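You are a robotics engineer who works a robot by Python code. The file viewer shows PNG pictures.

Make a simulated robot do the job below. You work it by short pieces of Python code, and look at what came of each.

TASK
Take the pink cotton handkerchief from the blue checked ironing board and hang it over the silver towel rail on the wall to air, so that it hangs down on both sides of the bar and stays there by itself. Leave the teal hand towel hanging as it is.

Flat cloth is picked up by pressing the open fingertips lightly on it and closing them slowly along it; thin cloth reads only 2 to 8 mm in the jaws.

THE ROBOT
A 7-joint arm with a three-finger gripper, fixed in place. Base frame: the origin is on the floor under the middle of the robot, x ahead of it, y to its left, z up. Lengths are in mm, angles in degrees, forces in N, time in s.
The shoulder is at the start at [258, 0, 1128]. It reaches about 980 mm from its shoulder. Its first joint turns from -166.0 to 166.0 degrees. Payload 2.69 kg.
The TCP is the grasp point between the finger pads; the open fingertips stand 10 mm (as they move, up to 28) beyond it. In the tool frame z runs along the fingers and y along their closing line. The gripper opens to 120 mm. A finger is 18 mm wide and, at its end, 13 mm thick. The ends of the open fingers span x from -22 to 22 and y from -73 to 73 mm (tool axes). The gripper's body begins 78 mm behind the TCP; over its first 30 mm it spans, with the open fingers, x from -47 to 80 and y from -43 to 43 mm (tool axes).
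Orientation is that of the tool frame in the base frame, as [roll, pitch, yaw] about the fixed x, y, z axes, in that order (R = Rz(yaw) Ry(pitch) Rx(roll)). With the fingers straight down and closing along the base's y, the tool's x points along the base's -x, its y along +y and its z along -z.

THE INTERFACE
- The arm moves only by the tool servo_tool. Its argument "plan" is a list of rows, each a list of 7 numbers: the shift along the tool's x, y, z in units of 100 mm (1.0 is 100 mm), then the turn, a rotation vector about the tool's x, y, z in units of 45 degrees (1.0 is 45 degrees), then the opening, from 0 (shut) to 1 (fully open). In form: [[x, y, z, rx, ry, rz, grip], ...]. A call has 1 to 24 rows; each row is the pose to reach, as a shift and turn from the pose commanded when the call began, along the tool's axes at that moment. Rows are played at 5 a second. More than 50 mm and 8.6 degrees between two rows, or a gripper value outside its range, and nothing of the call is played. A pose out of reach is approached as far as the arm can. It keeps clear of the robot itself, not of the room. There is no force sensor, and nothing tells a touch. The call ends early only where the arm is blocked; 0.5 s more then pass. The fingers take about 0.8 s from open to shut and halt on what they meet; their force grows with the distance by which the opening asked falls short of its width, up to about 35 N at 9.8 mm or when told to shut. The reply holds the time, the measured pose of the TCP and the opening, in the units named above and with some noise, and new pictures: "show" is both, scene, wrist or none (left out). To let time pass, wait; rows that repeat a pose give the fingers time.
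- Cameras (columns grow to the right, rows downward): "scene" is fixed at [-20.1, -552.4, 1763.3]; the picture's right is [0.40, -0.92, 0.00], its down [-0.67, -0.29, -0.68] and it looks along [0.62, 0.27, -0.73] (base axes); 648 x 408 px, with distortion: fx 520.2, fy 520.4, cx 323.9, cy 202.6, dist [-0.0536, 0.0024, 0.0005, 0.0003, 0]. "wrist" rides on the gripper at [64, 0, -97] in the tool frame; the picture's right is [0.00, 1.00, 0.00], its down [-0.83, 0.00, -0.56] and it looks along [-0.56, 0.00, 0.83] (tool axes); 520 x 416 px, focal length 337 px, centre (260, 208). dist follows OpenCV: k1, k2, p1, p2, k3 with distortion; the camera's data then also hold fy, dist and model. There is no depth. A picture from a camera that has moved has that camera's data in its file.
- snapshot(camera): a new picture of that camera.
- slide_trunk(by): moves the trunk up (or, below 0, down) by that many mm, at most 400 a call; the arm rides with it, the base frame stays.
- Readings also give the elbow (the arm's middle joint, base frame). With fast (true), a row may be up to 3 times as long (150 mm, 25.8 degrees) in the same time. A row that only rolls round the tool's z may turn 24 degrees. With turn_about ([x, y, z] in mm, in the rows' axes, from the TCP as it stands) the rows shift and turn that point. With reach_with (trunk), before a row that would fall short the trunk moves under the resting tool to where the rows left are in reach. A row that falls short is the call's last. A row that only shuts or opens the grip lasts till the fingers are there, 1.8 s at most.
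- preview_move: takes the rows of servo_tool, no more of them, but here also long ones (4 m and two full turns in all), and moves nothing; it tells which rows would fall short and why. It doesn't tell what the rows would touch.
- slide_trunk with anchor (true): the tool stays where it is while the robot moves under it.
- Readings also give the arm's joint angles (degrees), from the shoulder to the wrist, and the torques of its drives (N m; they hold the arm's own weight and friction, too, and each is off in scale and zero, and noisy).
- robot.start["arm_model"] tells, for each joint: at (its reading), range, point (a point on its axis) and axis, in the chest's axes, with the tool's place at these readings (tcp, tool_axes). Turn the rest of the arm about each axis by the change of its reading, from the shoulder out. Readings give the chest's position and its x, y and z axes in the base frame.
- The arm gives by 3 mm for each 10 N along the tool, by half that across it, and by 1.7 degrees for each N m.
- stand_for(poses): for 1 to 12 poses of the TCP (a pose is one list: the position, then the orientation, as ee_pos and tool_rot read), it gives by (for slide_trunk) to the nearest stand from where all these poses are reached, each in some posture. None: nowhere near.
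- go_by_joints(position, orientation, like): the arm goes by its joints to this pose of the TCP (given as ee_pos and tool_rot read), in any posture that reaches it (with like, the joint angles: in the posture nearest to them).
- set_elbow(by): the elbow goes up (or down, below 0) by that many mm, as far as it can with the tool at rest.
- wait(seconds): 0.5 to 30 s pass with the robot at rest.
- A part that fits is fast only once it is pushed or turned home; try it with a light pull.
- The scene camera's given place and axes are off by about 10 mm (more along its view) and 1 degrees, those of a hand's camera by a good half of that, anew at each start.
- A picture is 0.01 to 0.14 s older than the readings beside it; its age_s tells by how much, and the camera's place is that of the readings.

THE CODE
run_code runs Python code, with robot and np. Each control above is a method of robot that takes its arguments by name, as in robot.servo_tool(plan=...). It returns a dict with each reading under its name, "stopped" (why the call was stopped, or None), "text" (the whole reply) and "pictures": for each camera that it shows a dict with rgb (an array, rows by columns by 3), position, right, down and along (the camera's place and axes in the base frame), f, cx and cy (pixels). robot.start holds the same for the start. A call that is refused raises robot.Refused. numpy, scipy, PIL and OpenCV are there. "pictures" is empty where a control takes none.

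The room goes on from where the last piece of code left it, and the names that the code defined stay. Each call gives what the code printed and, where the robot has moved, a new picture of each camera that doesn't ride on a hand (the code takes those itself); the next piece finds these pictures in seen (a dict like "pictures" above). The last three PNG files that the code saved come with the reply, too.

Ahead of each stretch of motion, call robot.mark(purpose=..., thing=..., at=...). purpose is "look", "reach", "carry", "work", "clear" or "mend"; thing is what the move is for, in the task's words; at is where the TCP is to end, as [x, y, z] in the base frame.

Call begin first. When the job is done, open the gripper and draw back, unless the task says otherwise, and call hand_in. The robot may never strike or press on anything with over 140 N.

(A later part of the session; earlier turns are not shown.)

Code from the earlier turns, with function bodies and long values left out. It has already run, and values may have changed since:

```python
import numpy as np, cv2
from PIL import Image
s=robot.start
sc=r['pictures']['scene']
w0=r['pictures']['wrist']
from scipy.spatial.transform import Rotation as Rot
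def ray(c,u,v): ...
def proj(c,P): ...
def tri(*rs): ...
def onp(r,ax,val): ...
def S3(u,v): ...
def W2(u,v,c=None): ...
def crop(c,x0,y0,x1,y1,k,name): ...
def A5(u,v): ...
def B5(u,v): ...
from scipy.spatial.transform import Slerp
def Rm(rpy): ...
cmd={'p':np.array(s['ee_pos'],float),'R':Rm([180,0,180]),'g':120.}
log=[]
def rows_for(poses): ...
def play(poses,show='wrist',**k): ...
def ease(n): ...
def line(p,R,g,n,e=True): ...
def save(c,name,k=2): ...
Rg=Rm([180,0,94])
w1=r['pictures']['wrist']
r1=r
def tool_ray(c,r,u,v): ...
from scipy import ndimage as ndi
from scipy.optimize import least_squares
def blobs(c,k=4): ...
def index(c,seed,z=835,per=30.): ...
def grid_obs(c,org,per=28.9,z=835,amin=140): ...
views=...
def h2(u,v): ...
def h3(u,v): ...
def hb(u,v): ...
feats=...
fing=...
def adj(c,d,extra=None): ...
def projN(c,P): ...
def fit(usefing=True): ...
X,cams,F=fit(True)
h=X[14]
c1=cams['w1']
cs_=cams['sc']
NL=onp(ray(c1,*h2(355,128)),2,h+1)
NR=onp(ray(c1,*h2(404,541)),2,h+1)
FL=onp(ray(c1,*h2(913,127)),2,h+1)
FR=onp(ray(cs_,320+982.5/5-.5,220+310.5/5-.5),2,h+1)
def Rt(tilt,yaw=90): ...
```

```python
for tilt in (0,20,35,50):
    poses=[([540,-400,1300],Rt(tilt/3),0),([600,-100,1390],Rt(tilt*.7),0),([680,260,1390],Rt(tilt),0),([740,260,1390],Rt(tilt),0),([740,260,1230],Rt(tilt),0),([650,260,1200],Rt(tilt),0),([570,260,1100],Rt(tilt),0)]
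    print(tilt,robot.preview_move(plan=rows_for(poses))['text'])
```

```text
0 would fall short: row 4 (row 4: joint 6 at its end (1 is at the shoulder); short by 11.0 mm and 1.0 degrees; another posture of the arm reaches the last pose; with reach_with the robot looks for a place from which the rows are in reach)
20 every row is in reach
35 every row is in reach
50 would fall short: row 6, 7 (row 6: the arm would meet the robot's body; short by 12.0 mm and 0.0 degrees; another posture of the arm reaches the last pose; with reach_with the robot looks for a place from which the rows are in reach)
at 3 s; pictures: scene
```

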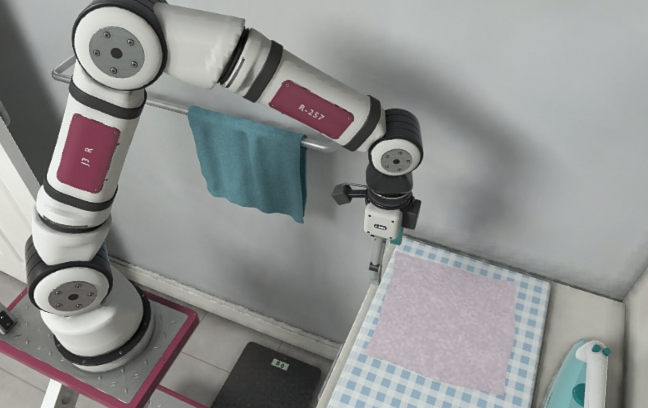

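```python
G=np.array([487.5,-558,893])
r=play(line(G,Rg,56,8));r2=r
w2=r['pictures']['wrist'];save(w2,'w2.png')
```

```text
t 6.5 pos [487.7, -557.4, 894.6] cmd [ 487.5 -558.   893. ] rot [-179.7, 0.1, 94.1] open 56.3 stop None
  q [56.5, 51.7, -17.7, 84.2, 18.8, 46.9, 5.2] tau [-0.14, -24.79, -2.26, -6.72, -0.03, 0.05, 0.03] elbow [429.6, -282.2, 1341.7]
at 6 s; pictures: scene, w2.png
```

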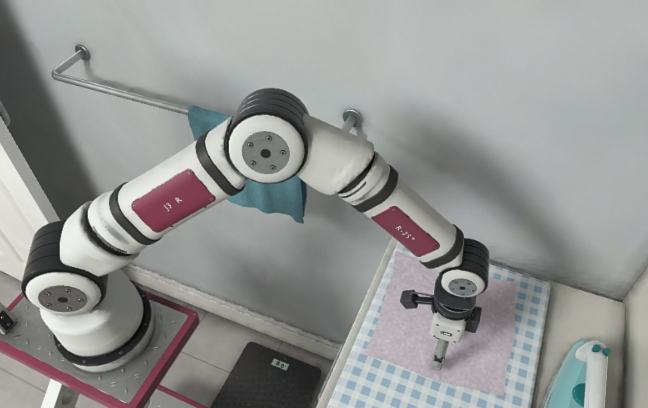

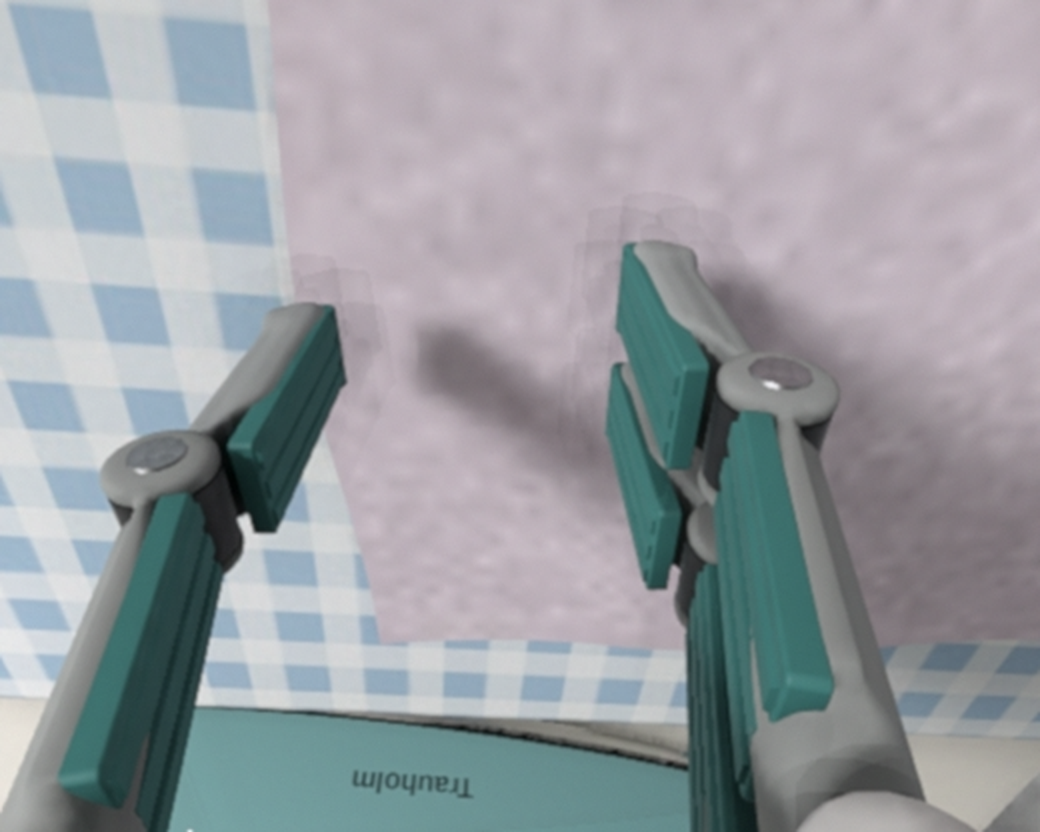

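```python
r2=robot.snapshot(camera='wrist');print(r2['text'])
w2=r2['pictures']['wrist']
if 'ee_pos' not in r2: r2=log[-1]
c2=adj(w2,X[:6])
B,P,A=index(c2,None,h)
obs=[]
for b,p,a in zip(B,P,A):
    ij=(X[12:14]-p)/28.87;k=np.round(ij)
    ok=a>170 and np.abs(ij-k).max()<.25 and (k[0]>=10 or k[1]==10) and k[1]<=10
    print(b,p,round(a),np.round(ij,2).tolist(),ok)
    if ok: obs.append((k[0],k[1],b[0],b[1]))
views['w2']=dict(c=w2,kind='w',r=r2,g=np.array(obs))
fing+=[('w2',h2(333,307),-1,'t+'),('w2',h2(346,381),-1,'t-'),('w2',h2(625,245),1,'o+'),('w2',h2(616,328),1,'i+'),('w2',h2(613,366),1,'i-'),('w2',h2(606,432),1,'o-')]
X,cams,F=fit(True)
```

```text
taken
[  30.    24.8 1632.2] [ 400.6 -514. ] 232 [11.01, 2.94] True
[ 105.    31.2 1594.1] [ 430.2 -514.1] 234 [9.98, 2.94] True
[  49.7   98.  1144.2] [ 400.6 -543.2] 229 [11.01, 3.95] True
[ 116.3  103.1 1147.8] [ 430.  -543.3] 236 [9.99, 3.95] True
[ 65.4 157.1 832.9] [ 400.5 -572.4] 226 [11.01, 4.96] True
[121.  158.6 555.2] [ 427.9 -571.2] 152 [10.06, 4.92] False
[ 22.8 202.7 640. ] [ 370.8 -601.8] 225 [12.04, 5.98] True
[ 77.6 204.9 558.1] [ 400.1 -601.1] 199 [11.03, 5.95] True
[ 38.  244.1 479.5] [ 370.5 -631.2] 218 [12.05, 6.99] True
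[148.2 252.4 139.7] [ 434.7 -633. ] 67 [9.83, 7.06] False
[ 45.8 277.1 210.6] [ 367.5 -658.8] 119 [12.16, 7.95] False
[145.  283.5 375.3] [ 429.7 -660.1] 224 [10.0, 8.0] True
[180.1 287.1  45.2] [ 452.2 -661.9] 28 [9.22, 8.06] False
[ 19.3 307.  305.2] [ 341.6 -689.3] 214 [13.05, 9.01] True
[111.7 312.  148.1] [ 403.5 -690.1] 109 [10.91, 9.04] False
[149.7 313.  294.8] [ 429.6 -689.4] 218 [10.0, 9.01] True
[184.1 315.   92.8] [ 453.4 -689.8] 70 [9.18, 9.03] False
[233.7 322.1  54.7] [ 488.3 -695.3] 44 [7.97, 9.21] False
[274.2 323.3  84.6] [ 517.3 -694.5] 68 [6.97, 9.19] False
[313.9 325.8  52.4] [ 546.1 -695.4] 43 [5.97, 9.22] False
[466.7 332.4  12.6] [ 660.  -695.1] 11 [2.02, 9.21] False
[ 25.4 331.8  85.8] [ 337.3 -716.9] 73 [13.2, 9.96] False
[113.2 337.  233.8] [ 399.9 -718.7] 208 [11.03, 10.03] True
[153.8 338.8 235.8] [ 429.5 -718.9] 214 [10.01, 10.03] True
[193.  340.4 229.5] [ 458.6 -718.9] 212 [9.0, 10.03] True
[231.6 342.2 224.5] [ 487.5 -719. ] 211 [8.0, 10.04] True
[270.9 343.8 220.7] [ 517.2 -719. ] 210 [6.97, 10.04] True
[309.1 345.5 219.9] [ 546.4 -719.1] 213 [5.96, 10.04] True
[339.8 347.5  66.5] [ 570.4 -720. ] 66 [5.13, 10.07] False
[458.5 351.5 190.5] [ 663.6 -718.8] 196 [1.9, 10.03] True
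[493.4 353.3 194.4] [ 692.  -719.3] 204 [0.91, 10.05] True
wrist [ 6.92 -0.95  0.7  -0.1   0.54  0.06] [0.35 0.64 1.52 0.1  0.12 0.14]
scene [ 8.66  1.24  8.55  0.55 -0.76  0.61] [3.11 3.28 2.65 0.16 0.18 0.16]
grid [ 717.03 -427.57  838.6     0.05   28.62   28.58] [0.78 1.08 1.73 0.18 0.07 0.07]
rms 0.5295783519193491
{'flange': array([ 797.73, -259.13, 1097.29]), 'scale': array([682.56, -54.47,  36.75]), 'towlow': array([ 674.91, -191.15,  866.58]), 'table': array([ 771.74, -381.26,  809.14])} [ 8.6  21.38  4.31 -0.09] {'w0': np.float64(9.897043553610914), 'w1': np.float64(23.355029137638823), 'w2': np.float64(27.170907531625996)}
at 6 s; pictures: none, as the robot has not moved
```

```python
h=X[14]
for p in [(272,50),(281,180),(293,295),(328,430),(352,520),(383,641)]: print(onp(ray(cams['w2'],*h2(*p)),2,h+1))
G=np.array([487,-558,864.0])
robot.mark(purpose='reach',thing='pink cotton handkerchief',at=G.tolist())
zs=[884,876,870,866.5,864]
r=play([(np.array([G[0],G[1],z]),Rg,56) for z in zs])
w3=r['pictures']['wrist'];save(w3,'w3.png')
```

```text
[ 443.8 -510.2  839.6]
[ 442.7 -535.2  839.6]
[ 442.4 -562.   839.6]
[ 447.6 -601.   839.6]
[ 452.1 -633.6  839.6]
[ 459.4 -689.3  839.6]
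t 7.6 pos [485.1, -558.1, 870.9] cmd [ 487. -558.  864.] rot [-179.8, 0.1, 94.1] open 56.3 stop None
  q [57.2, 54.0, -17.0, 84.1, 19.5, 44.6, 4.5] tau [0.02, -18.4, -1.08, -5.0, 0.07, -0.63, 0.07] elbow [431.2, -290.9, 1330.0]
at 8 s; pictures: scene, w3.png
```

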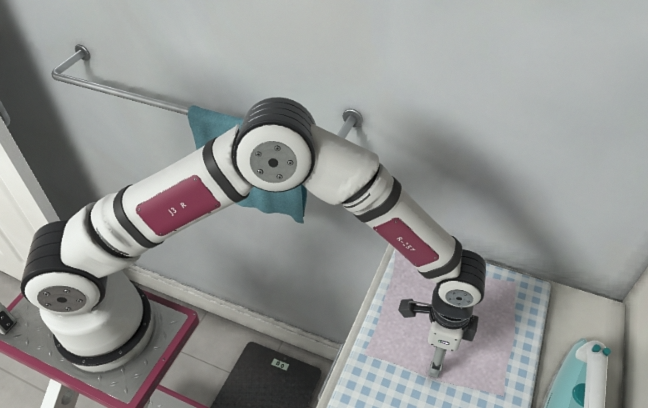

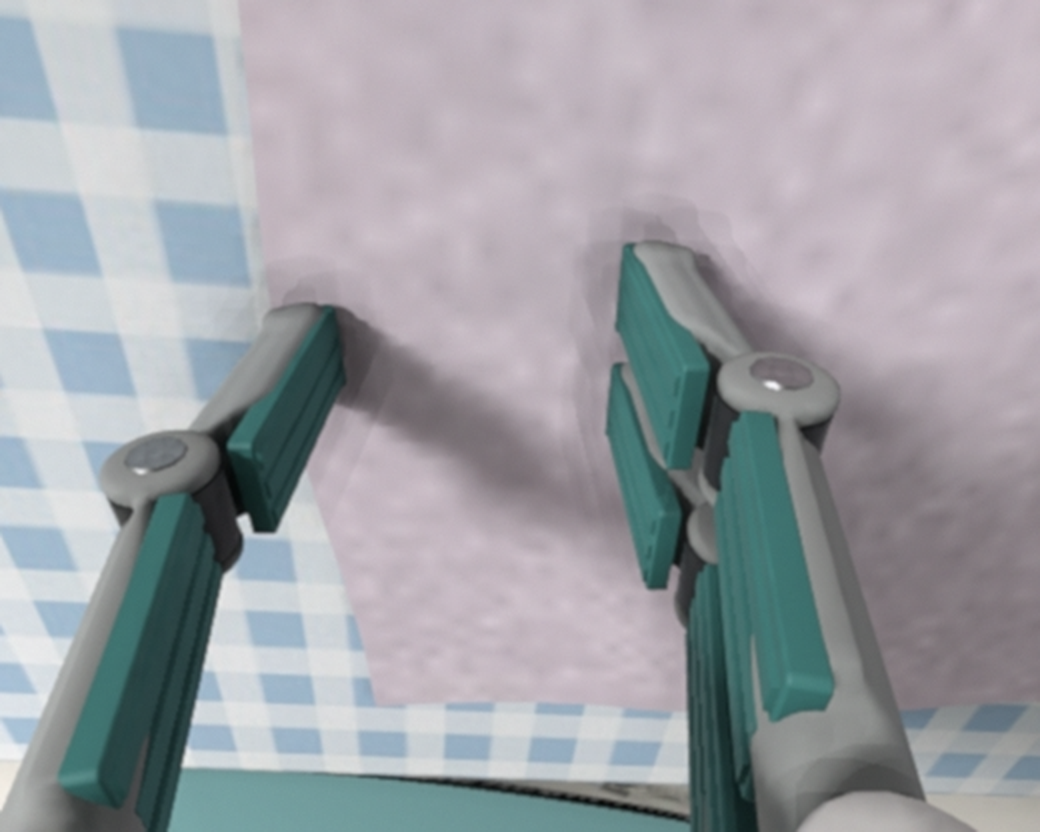

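```python
robot.mark(purpose='work',thing='pink cotton handkerchief',at=[487,-558,870])
gs=np.linspace(56,0,11)[1:]
poses=[(np.array([487,-558,865.5]),Rg,g) for g in gs]
poses.append(poses[-1])
r=play(poses)
w4=r['pictures']['wrist'];save(w4,'w4.png')
```

```text
t 16.0 pos [486.2, -559.1, 869.6] cmd [ 487.  -558.   865.5] rot [-179.8, 0.0, 94.0] open 2.0 stop None
  q [57.2, 54.4, -17.0, 83.5, 19.5, 45.1, 4.7] tau [0.47, -22.1, -2.16, -5.49, -0.07, -0.25, 0.01] elbow [433.1, -293.8, 1325.7]
at 16 s; pictures: scene, w4.png
```

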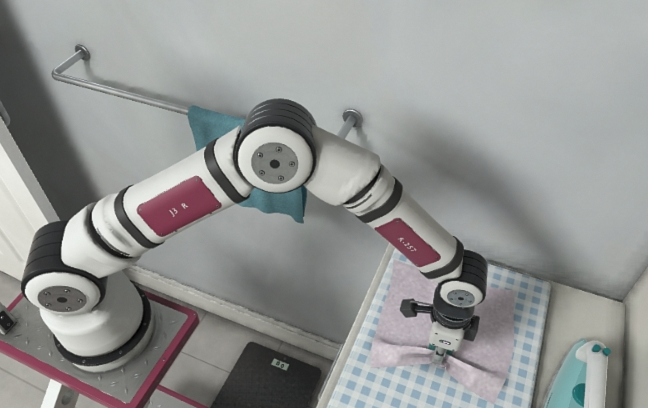

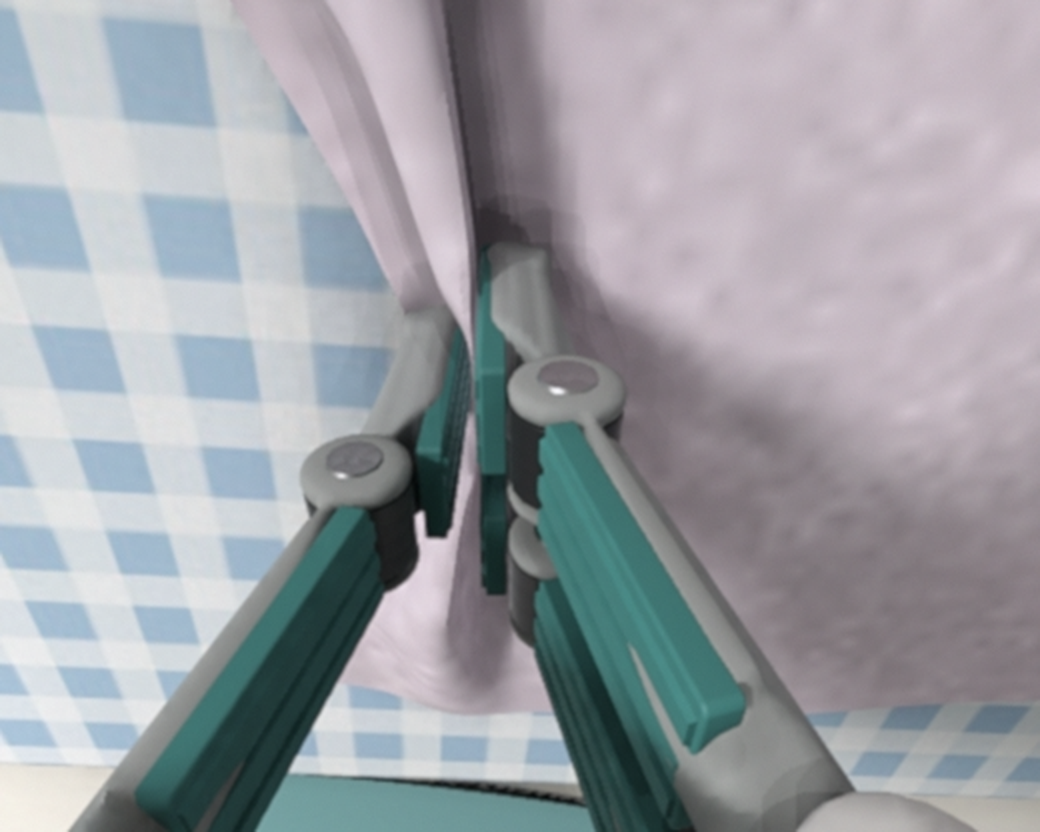

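```python
from scipy.interpolate import CubicSpline, PchipInterpolator
def curve(way,n,e=True):
    # way: list of (p,R,g); smooth path from the commanded pose through them
    P=np.array([cmd['p']]+[w[0] for w in way],float)
    Rs=Rot.concatenate([cmd['R']]+[w[1] for w in way]);Gs=[cmd['g']]+[w[2] for w in way]
    u=np.r_[0,np.cumsum(np.linalg.norm(np.diff(P,axis=0),axis=1))];u/=u[-1]
    f=PchipInterpolator(u,P);sl=Slerp(u,Rs)
    ts=np.clip(ease(n) if e else np.arange(1,n+1)/n,0,1)
    return [(f(t),sl(t),float(np.interp(t,u,Gs))) for t in ts]
robot.mark(purpose='carry',thing='pink cotton handkerchief',at=[545,-470,1270])
poses=curve([([495,-557,930],Rg,0),([535,-550,1080],Rt(3,93),0),([545,-525,1190],Rt(8,92),0),([545,-470,1270],Rt(12,91),0)],16)
print(robot.preview_move(plan=rows_for(poses))['text'])
r=play(poses,show='both');r5=r
w5=r['pictures']['wrist'];save(w5,'w5.png');s5=r['pictures']['scene'];save(s5,'s5.png',3)
```

```text
every row is in reach
t 19.7 pos [542.8, -470.4, 1270.2] cmd [ 545. -470. 1270.] rot [167.9, 0.2, 91.1] open 2.0 stop None
  q [49.9, 21.7, -20.0, 72.1, 18.5, 83.2, 19.2] tau [0.18, -17.72, -0.63, -8.9, 0.45, -0.11, 0.0] elbow [362.7, -144.0, 1479.9]
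at 20 s; pictures: scene, w5.png, s5.png
```

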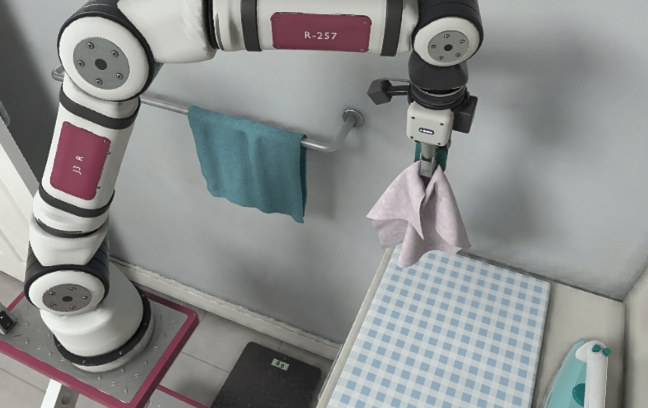

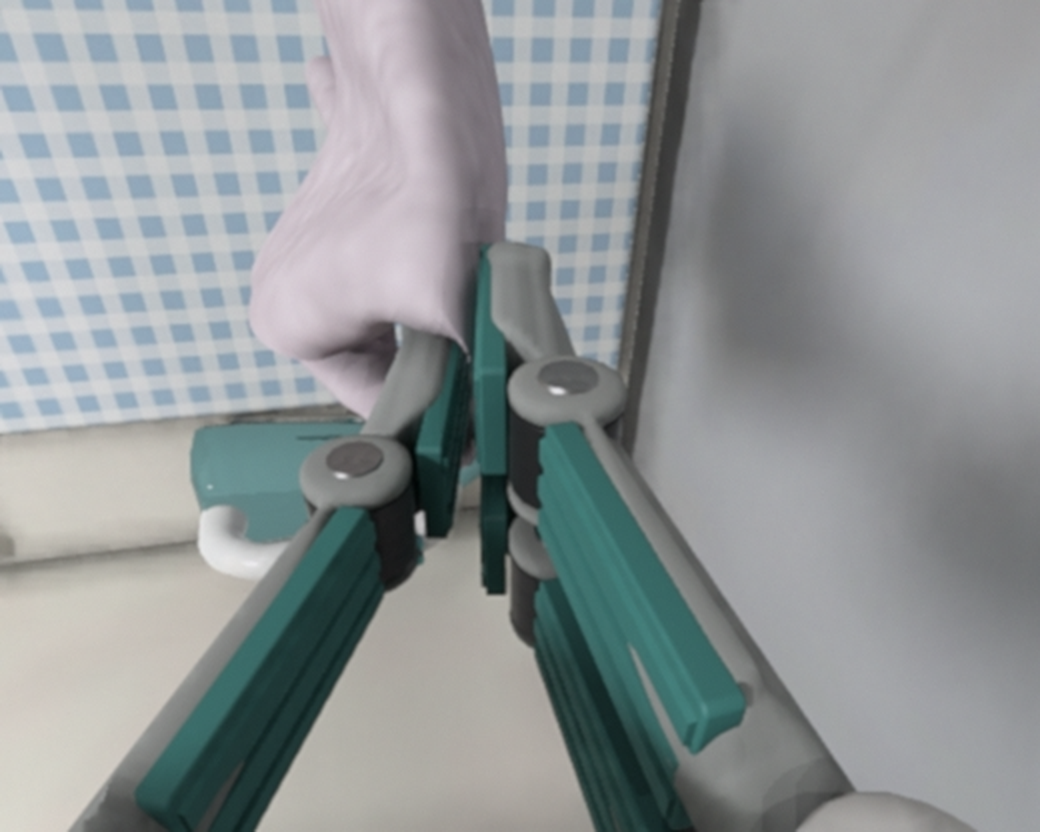

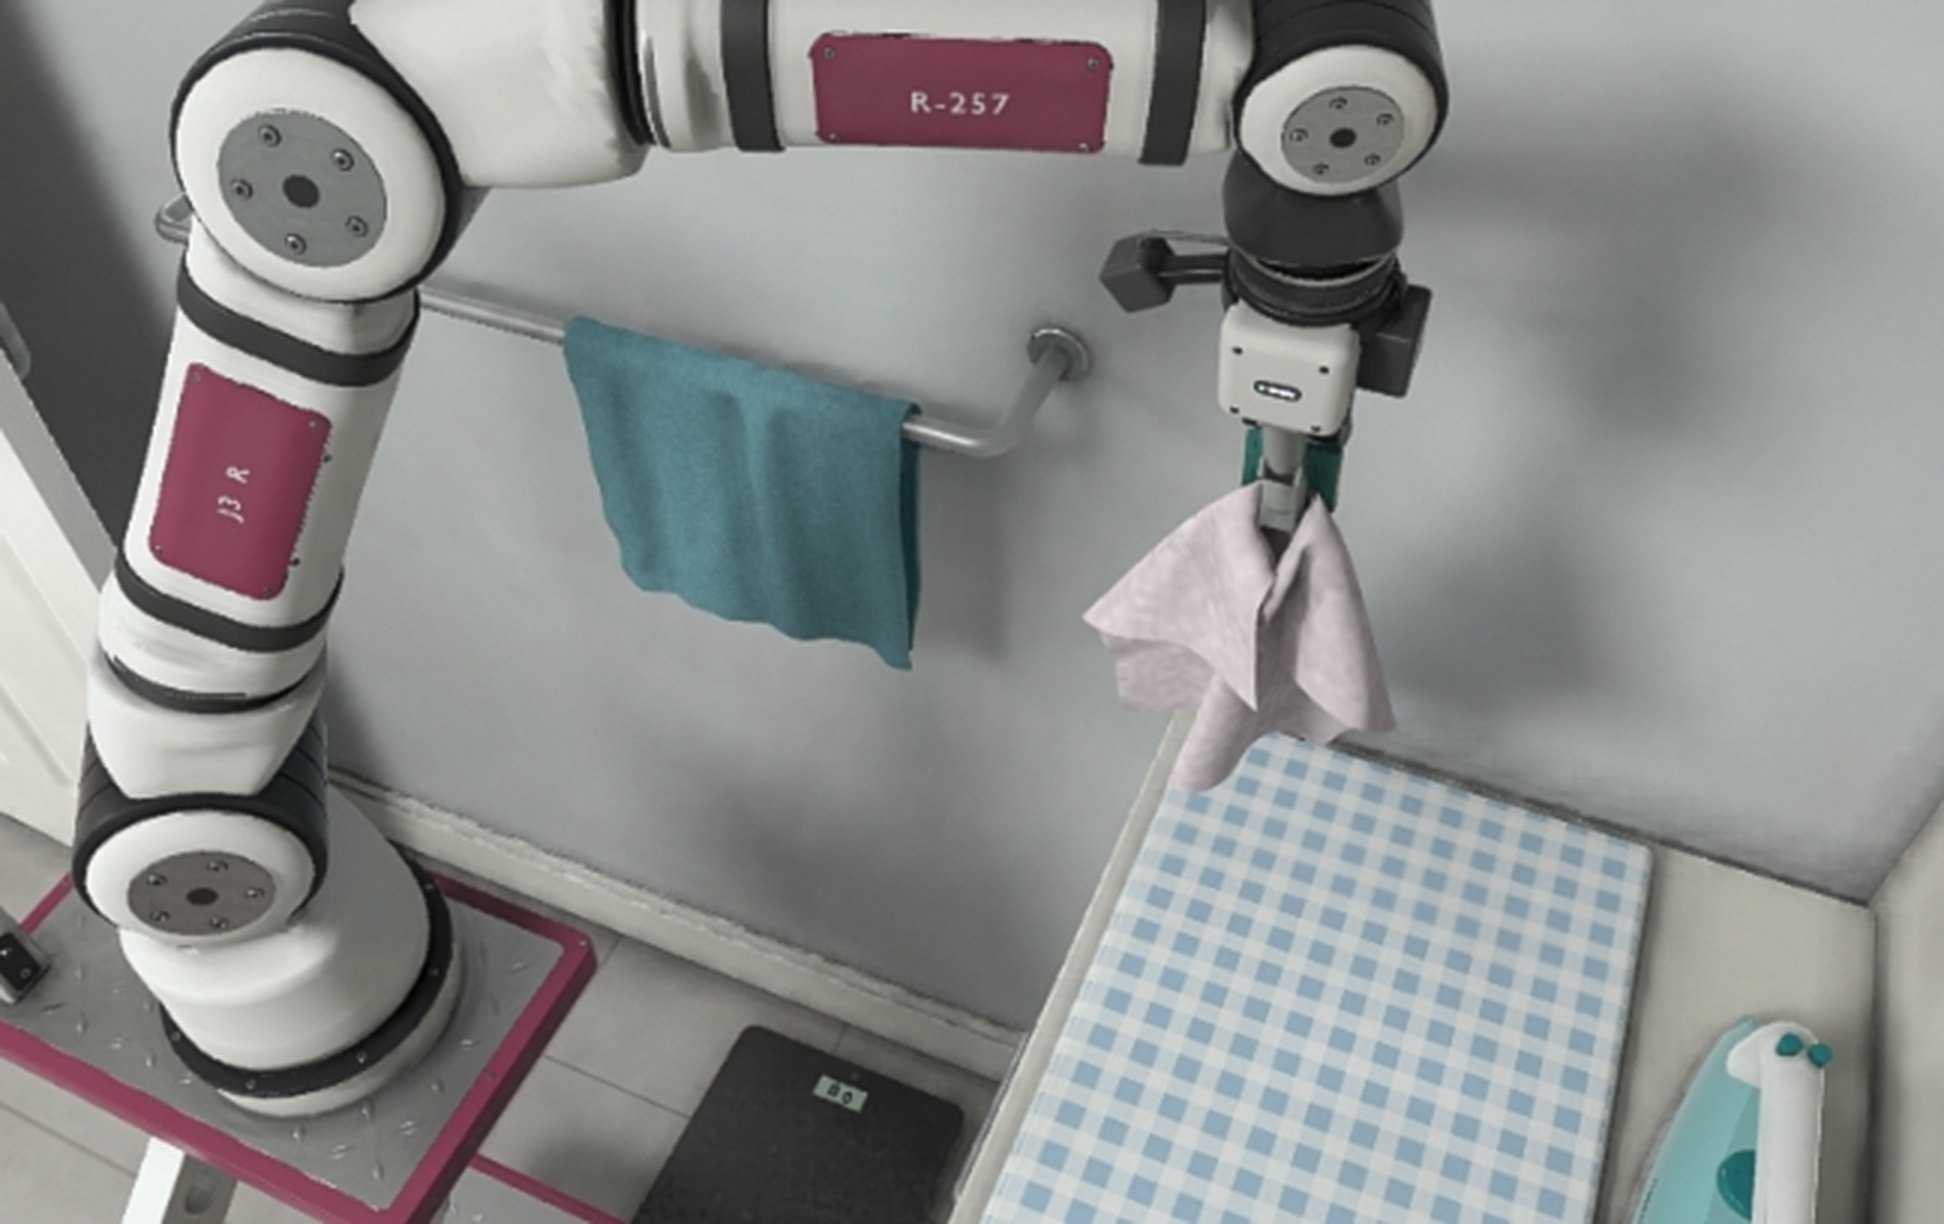

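```python
s5b=robot.snapshot(camera='scene')['pictures']['scene']
w5b=robot.snapshot(camera='wrist')['pictures']['wrist']
crop(s5b,340,130,500,290,7,'a.png')
g=w5b['rgb'].astype(float); Image.fromarray(np.clip((g[0:260,90:300]-90)*1.8,0,255).astype(np.uint8)).resize((1050,1300),Image.BICUBIC).save('b.png')
cs_=cams['sc'];c5=adj(w5b,X[:6])
pin=np.array(r5['ee_pos'])+Rm(r5['tool_rot']).apply([0,0,26]);print('pin',pin,proj(cs_,pin)*3+1)
for p in [(1085,617),(1122,708),(1180,790),(1256,708),(1322,745),(1395,727)]:
    print(p,[ (onp(ray(cs_,*h3(*p)),0,x)-pin).round().tolist() for x in (470,510,550,590)])
for p in [(252,300),(310,60),(320,0),(485,0),(507,180),(365,415),(305,360)]:
    print(p,[ (onp(ray(c5,*h2(*p)),2,pin[2]-d)-pin).round().tolist() for d in (30,80,140,220)])
```

```text
pin [ 548.3 -470.4 1244.8] [1286.2  502. ]
(1085, 617) [[-78.0, 72.0, -33.0], [-38.0, 86.0, -78.0], [2.0, 99.0, -123.0], [42.0, 112.0, -169.0]]
(1122, 708) [[-78.0, 51.0, -91.0], [-38.0, 62.0, -141.0], [2.0, 73.0, -191.0], [42.0, 85.0, -241.0]]
(1180, 790) [[-78.0, 16.0, -141.0], [-38.0, 25.0, -195.0], [2.0, 33.0, -249.0], [42.0, 42.0, -303.0]]
(1256, 708) [[-78.0, -15.0, -60.0], [-38.0, -9.0, -108.0], [2.0, -3.0, -155.0], [42.0, 3.0, -203.0]]
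(1322, 745) [[-78.0, -49.0, -72.0], [-38.0, -46.0, -121.0], [2.0, -42.0, -169.0], [42.0, -39.0, -217.0]]
(1395, 727) [[-78.0, -79.0, -44.0], [-38.0, -78.0, -91.0], [2.0, -77.0, -137.0], [42.0, -77.0, -183.0]]
(252, 300) [[-46.0, 1.0, -30.0], [-55.0, -21.0, -80.0], [-65.0, -47.0, -140.0], [-80.0, -81.0, -220.0]]
(310, 60) [[-26.0, 48.0, -30.0], [-29.0, 43.0, -80.0], [-32.0, 37.0, -140.0], [-36.0, 28.0, -220.0]]
(320, 0) [[-23.0, 58.0, -30.0], [-25.0, 56.0, -80.0], [-27.0, 54.0, -140.0], [-29.0, 50.0, -220.0]]
(485, 0) [[7.0, 59.0, -30.0], [16.0, 57.0, -80.0], [27.0, 55.0, -140.0], [41.0, 52.0, -220.0]]
(507, 180) [[12.0, 25.0, -30.0], [23.0, 12.0, -80.0], [35.0, -4.0, -140.0], [52.0, -25.0, -220.0]]
(365, 415) [[-24.0, -33.0, -30.0], [-26.0, -65.0, -80.0], [-28.0, -105.0, -140.0], [-31.0, -157.0, -220.0]]
(305, 360) [[-37.0, -16.0, -30.0], [-42.0, -42.0, -80.0], [-50.0, -75.0, -140.0], [-59.0, -117.0, -220.0]]
at 23 s; pictures: a.png, b.png
```

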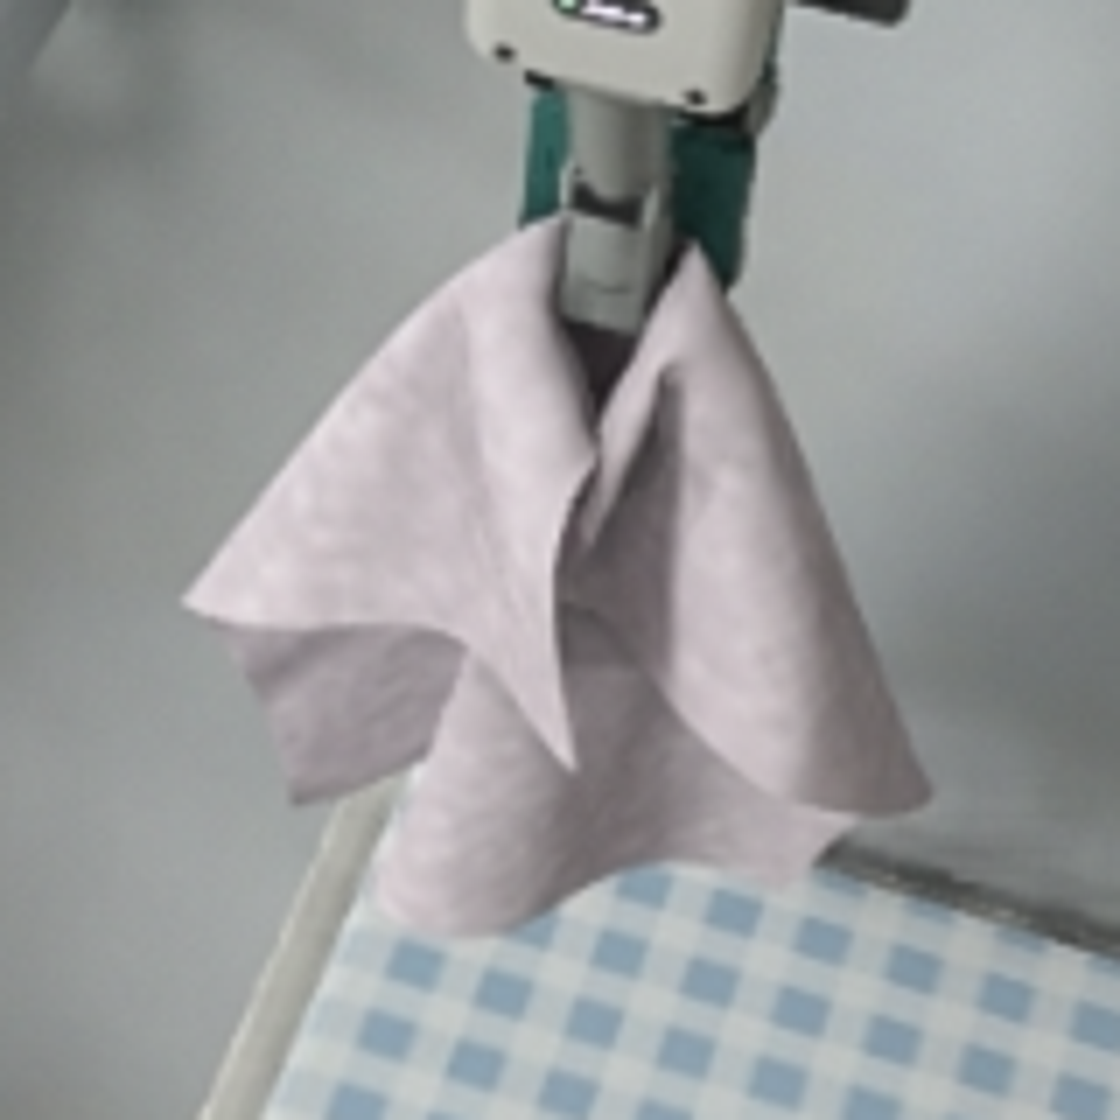

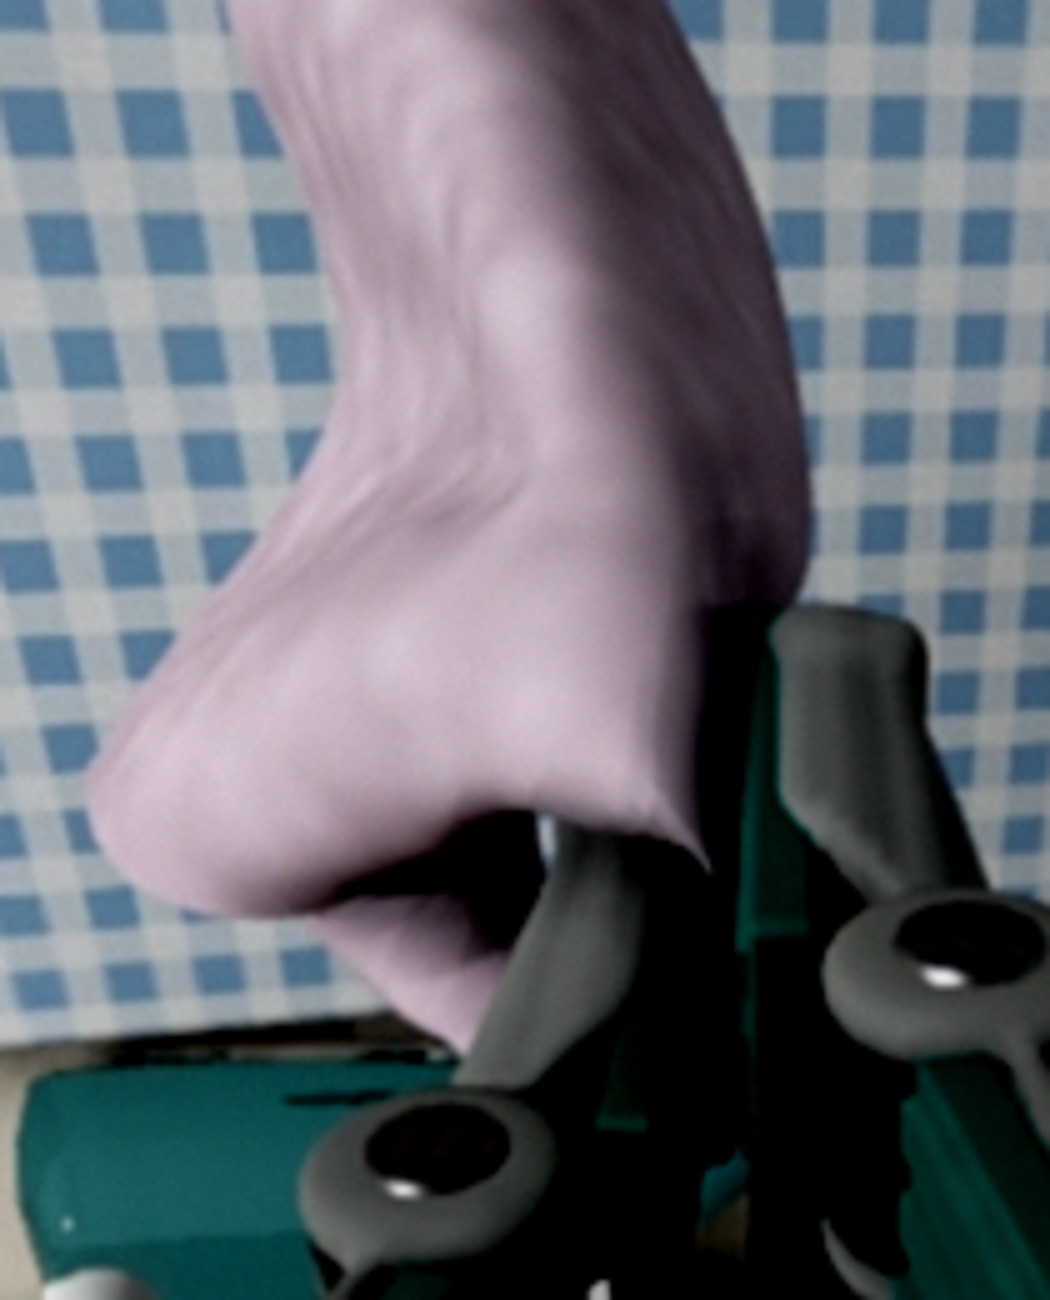

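```python
T=np.array([740,255,1378])
robot.mark(purpose='carry',thing='pink cotton handkerchief',at=T.tolist())
poses=curve([([560,-230,1355],Rt(17),0),([615,60,1388],Rt(22),0),([690,220,1388],Rt(25),0),(T,Rt(25),0)],24)
P=np.array([cmd['p']]+[p[0] for p in poses]);print(np.linalg.norm(np.diff(P,axis=0),axis=1).max())
pv=robot.preview_move(plan=rows_for(poses))['text'];print(pv)
if pv.startswith('every'):
    r=play(poses,show='both');r6=r
    w6=r['pictures']['wrist'];save(w6,'w6.png');s6=r['pictures']['scene'];save(s6,'s6.png',3)
```

```text
41.759801075046106
every row is in reach
t 28.9 pos [738.0, 256.0, 1381.2] cmd [ 740.  255. 1378.] rot [155.1, 0.3, 90.1] open 2.0 stop None
  q [-1.1, 16.0, 45.9, 68.2, -28.7, 82.2, 133.2] tau [0.67, -14.32, 2.74, -8.88, -0.49, -0.56, 0.03] elbow [392.4, 28.1, 1499.3]
at 29 s; pictures: scene, w6.png, s6.png
```

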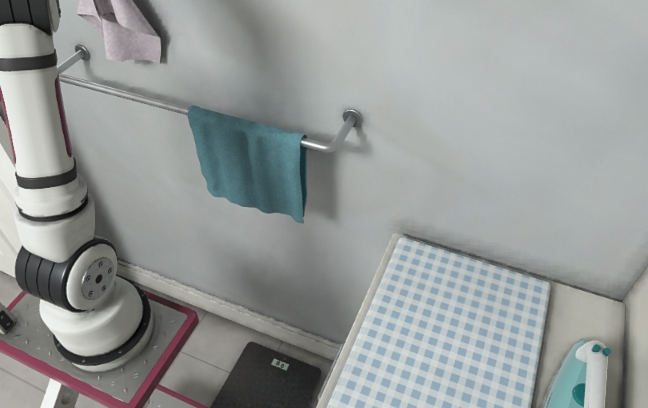

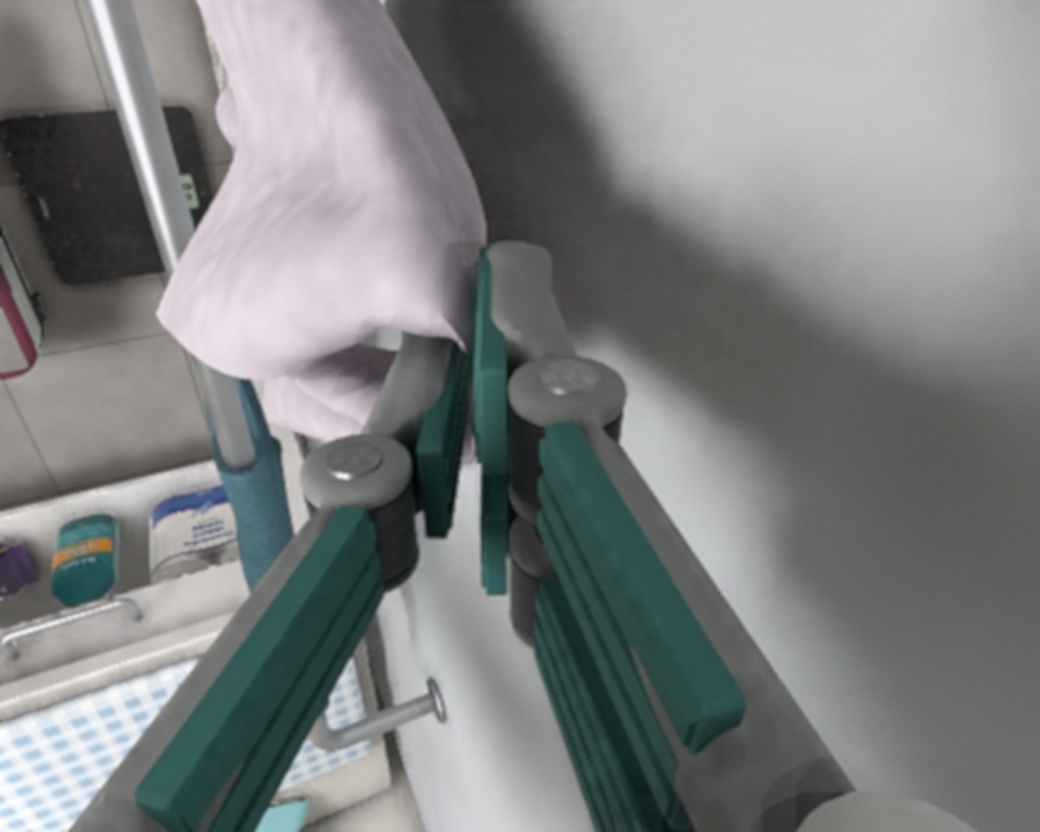

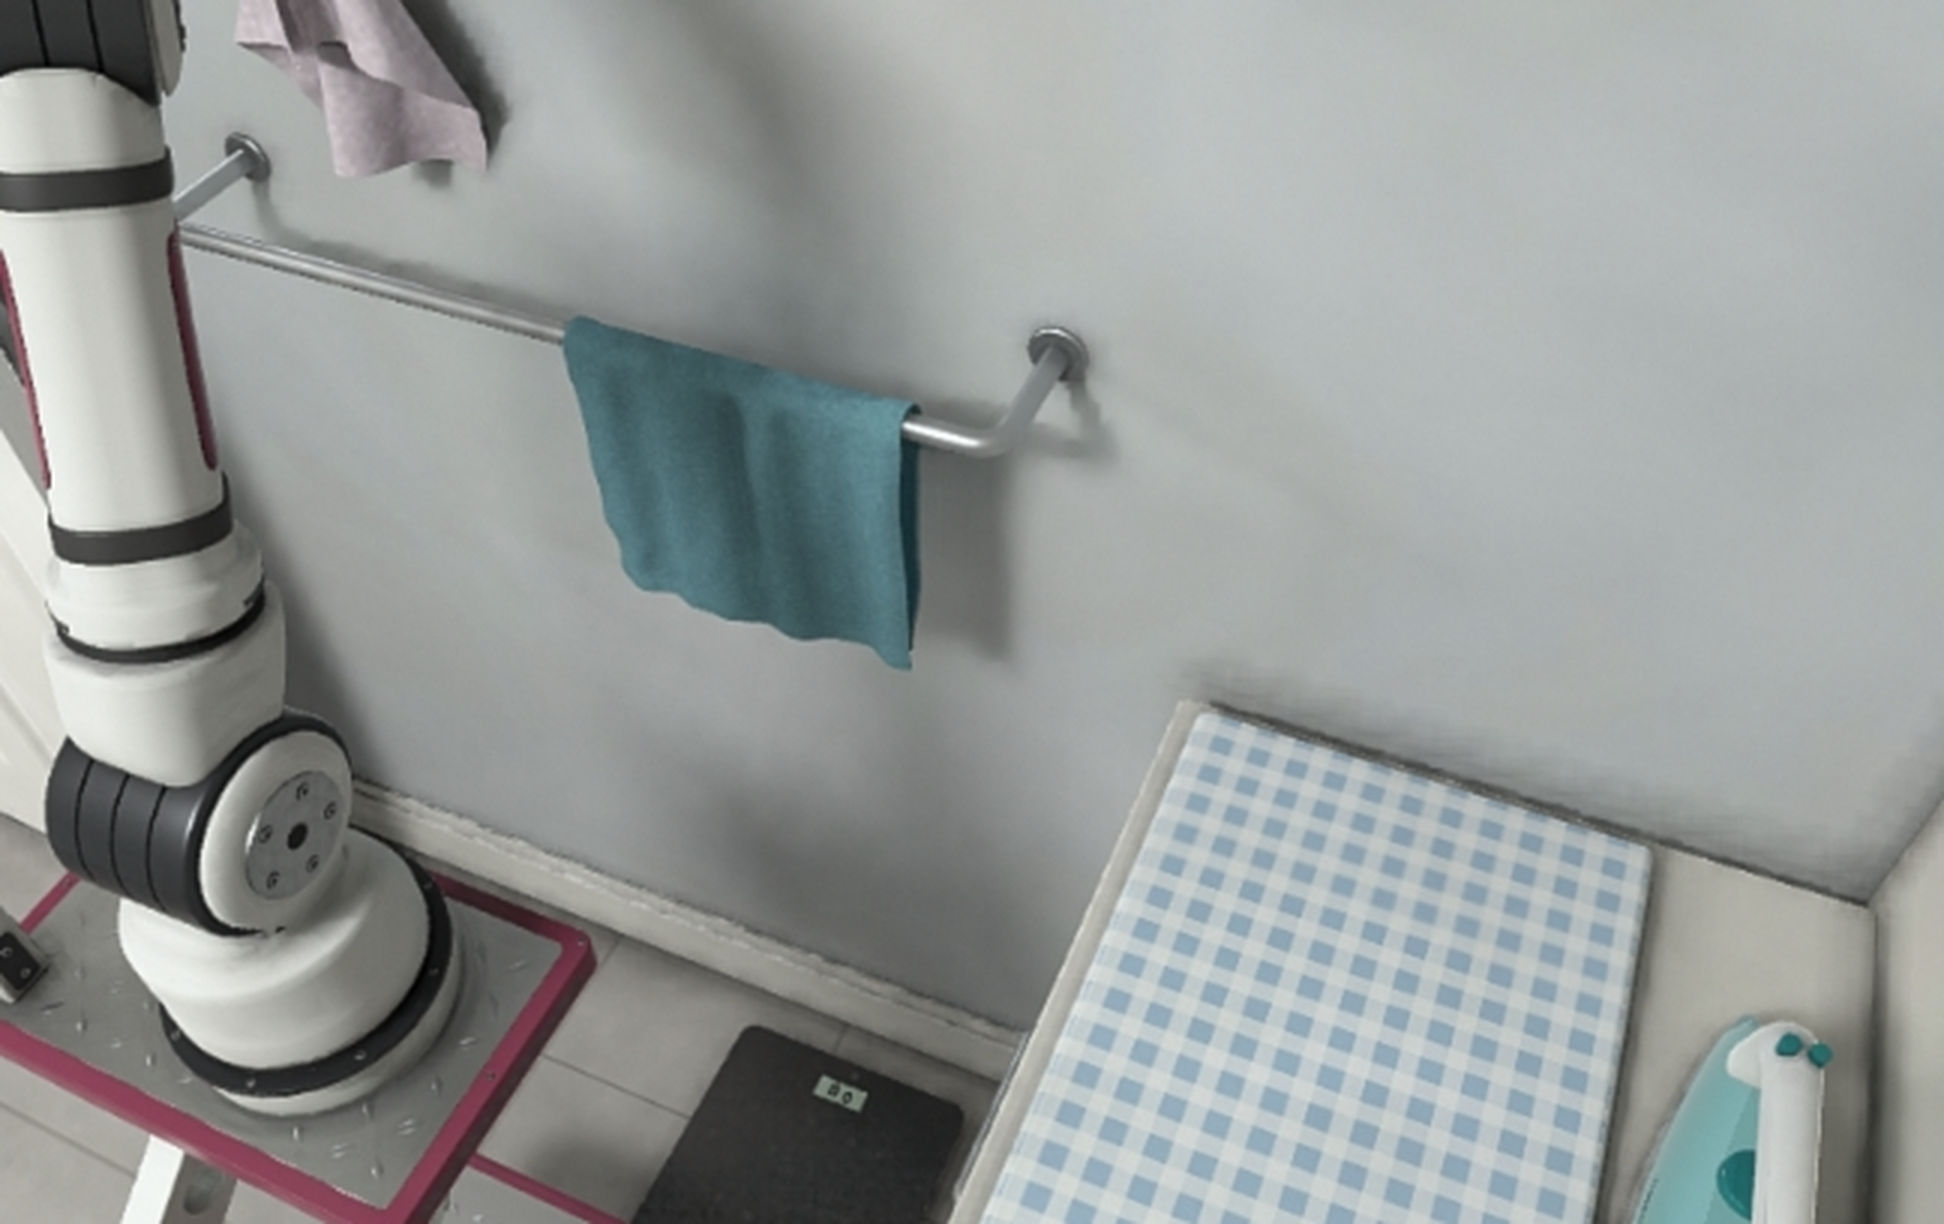

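```python
c6=adj(w6,X[:6])
def plane(c,p,q):
    o,d=ray(c,*p);_,e=ray(c,*q);n=np.cross(d,e);n/=np.linalg.norm(n);return n,n@o
n1,d1=plane(c6,h2(111,0),h2(236,455));n2,d2=plane(cs_,h3(200,240),h3(555,334))
for y in (80,250,420):
    print(y,np.linalg.solve([[n1[0],n1[2]],[n2[0],n2[2]]],[d1-n1[1]*y,d2-n2[1]*y]))
print('flange',tri(ray(c6,*h2(437,700)),ray(cams['w0'],*h2(390,579)),ray(cs_,*h3(1057,352))))
print('towel edge',onp(ray(c6,*h2(236,468)),2,1105))
pin=np.array(r6['ee_pos'])+Rm(r6['tool_rot']).apply([0,0,26]);print('pin',pin)
for p in [(345,176),(485,168),(238,42),(345,42)]:
    print(p,[ (onp(ray(cs_,*h3(*p)),0,x)).round().tolist() for x in (700,730,760,790)])
for p in [(158,315),(218,110),(265,410),(200,0)]:
    print(p,[ (onp(ray(c6,*h2(*p)),2,pin[2]-d)).round().tolist() for d in (30,80,140,200)])
s6b=robot.snapshot(camera='scene')['pictures']['scene']
crop(s6b,50,0,210,120,8,'a.png')
```

```text
80 [ 689.7 1091.9]
250 [ 690.5 1090.9]
420 [ 691.3 1089.9]
flange (array([ 800. , -259.1, 1095.7]), [1.1, 0.6, 1.2])
towel edge [ 688.1   63.8 1105. ]
pin [ 748.9  255.9 1357.6]
(345, 176) [[700.0, 246.0, 1178.0], [730.0, 280.0, 1154.0], [760.0, 314.0, 1129.0], [790.0, 348.0, 1105.0]]
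(485, 168) [[700.0, 115.0, 1212.0], [730.0, 143.0, 1190.0], [760.0, 171.0, 1167.0], [790.0, 200.0, 1144.0]]
(238, 42) [[700.0, 305.0, 1270.0], [730.0, 341.0, 1250.0], [760.0, 378.0, 1229.0], [790.0, 414.0, 1209.0]]
(345, 42) [[700.0, 206.0, 1287.0], [730.0, 238.0, 1267.0], [760.0, 270.0, 1247.0], [790.0, 302.0, 1227.0]]
(158, 315) [[692.0, 262.0, 1328.0], [687.0, 241.0, 1278.0], [682.0, 216.0, 1218.0], [677.0, 191.0, 1158.0]]
(218, 110) [[712.0, 299.0, 1328.0], [714.0, 291.0, 1278.0], [717.0, 282.0, 1218.0], [720.0, 272.0, 1158.0]]
(265, 410) [[707.0, 235.0, 1328.0], [708.0, 205.0, 1278.0], [710.0, 168.0, 1218.0], [711.0, 132.0, 1158.0]]
(200, 0) [[713.0, 316.0, 1328.0], [715.0, 314.0, 1278.0], [719.0, 312.0, 1218.0], [722.0, 309.0, 1158.0]]
at 32 s; pictures: a.png
```

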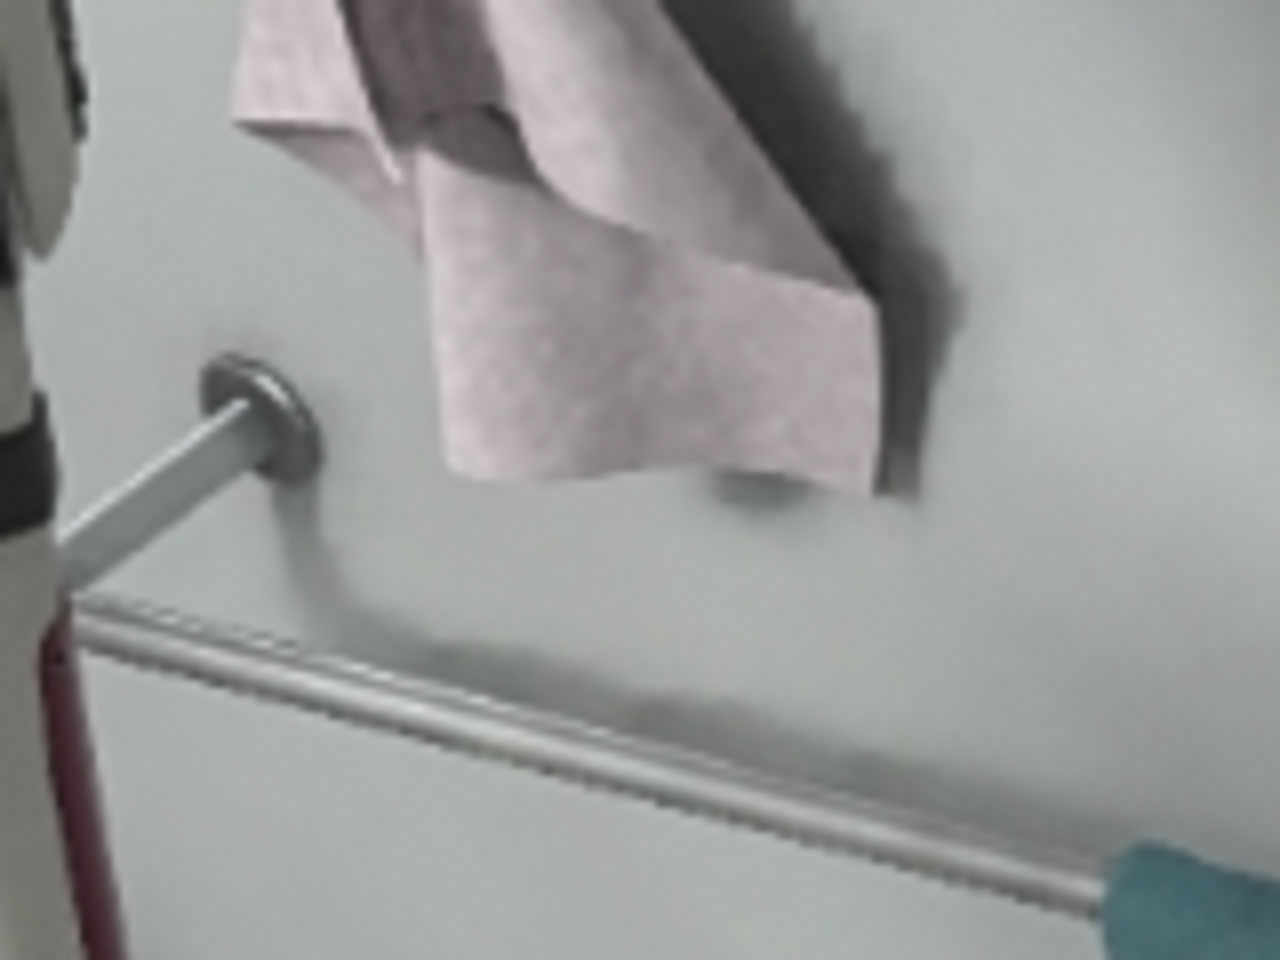

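```python
def tcp(pin,t): return np.array(pin,float)-Rt(t).apply([0,0,26])
way=[(tcp([751,255,1290],25),Rt(25),0),(tcp([745,255,1240],25),Rt(25),0),(tcp([720,255,1212],25),Rt(25),0),(tcp([678,255,1192],25),Rt(25),0)]
robot.mark(purpose='carry',thing='pink cotton handkerchief',at=way[-1][0].round().tolist())
poses=curve(way,14)
pv=robot.preview_move(plan=rows_for(poses))['text'];print(pv)
if pv.startswith('every'):
    r=play(poses,show='both');r7=r
    w7=r['pictures']['wrist'];save(w7,'w7.png');s7=r['pictures']['scene'];crop(s7,40,0,220,160,7,'a.png')
```

```text
every row is in reach
t 36.2 pos [664.4, 255.4, 1216.8] cmd [ 667.   255.  1215.6] rot [155.1, 0.1, 90.4] open 2.0 stop None
  q [4.1, 4.4, 46.4, 107.4, -24.6, 52.9, 143.6] tau [0.31, -9.35, 0.8, -9.61, -0.49, -0.4, -0.01] elbow [313.4, 22.9, 1515.6]
at 36 s; pictures: scene, w7.png, a.png
```

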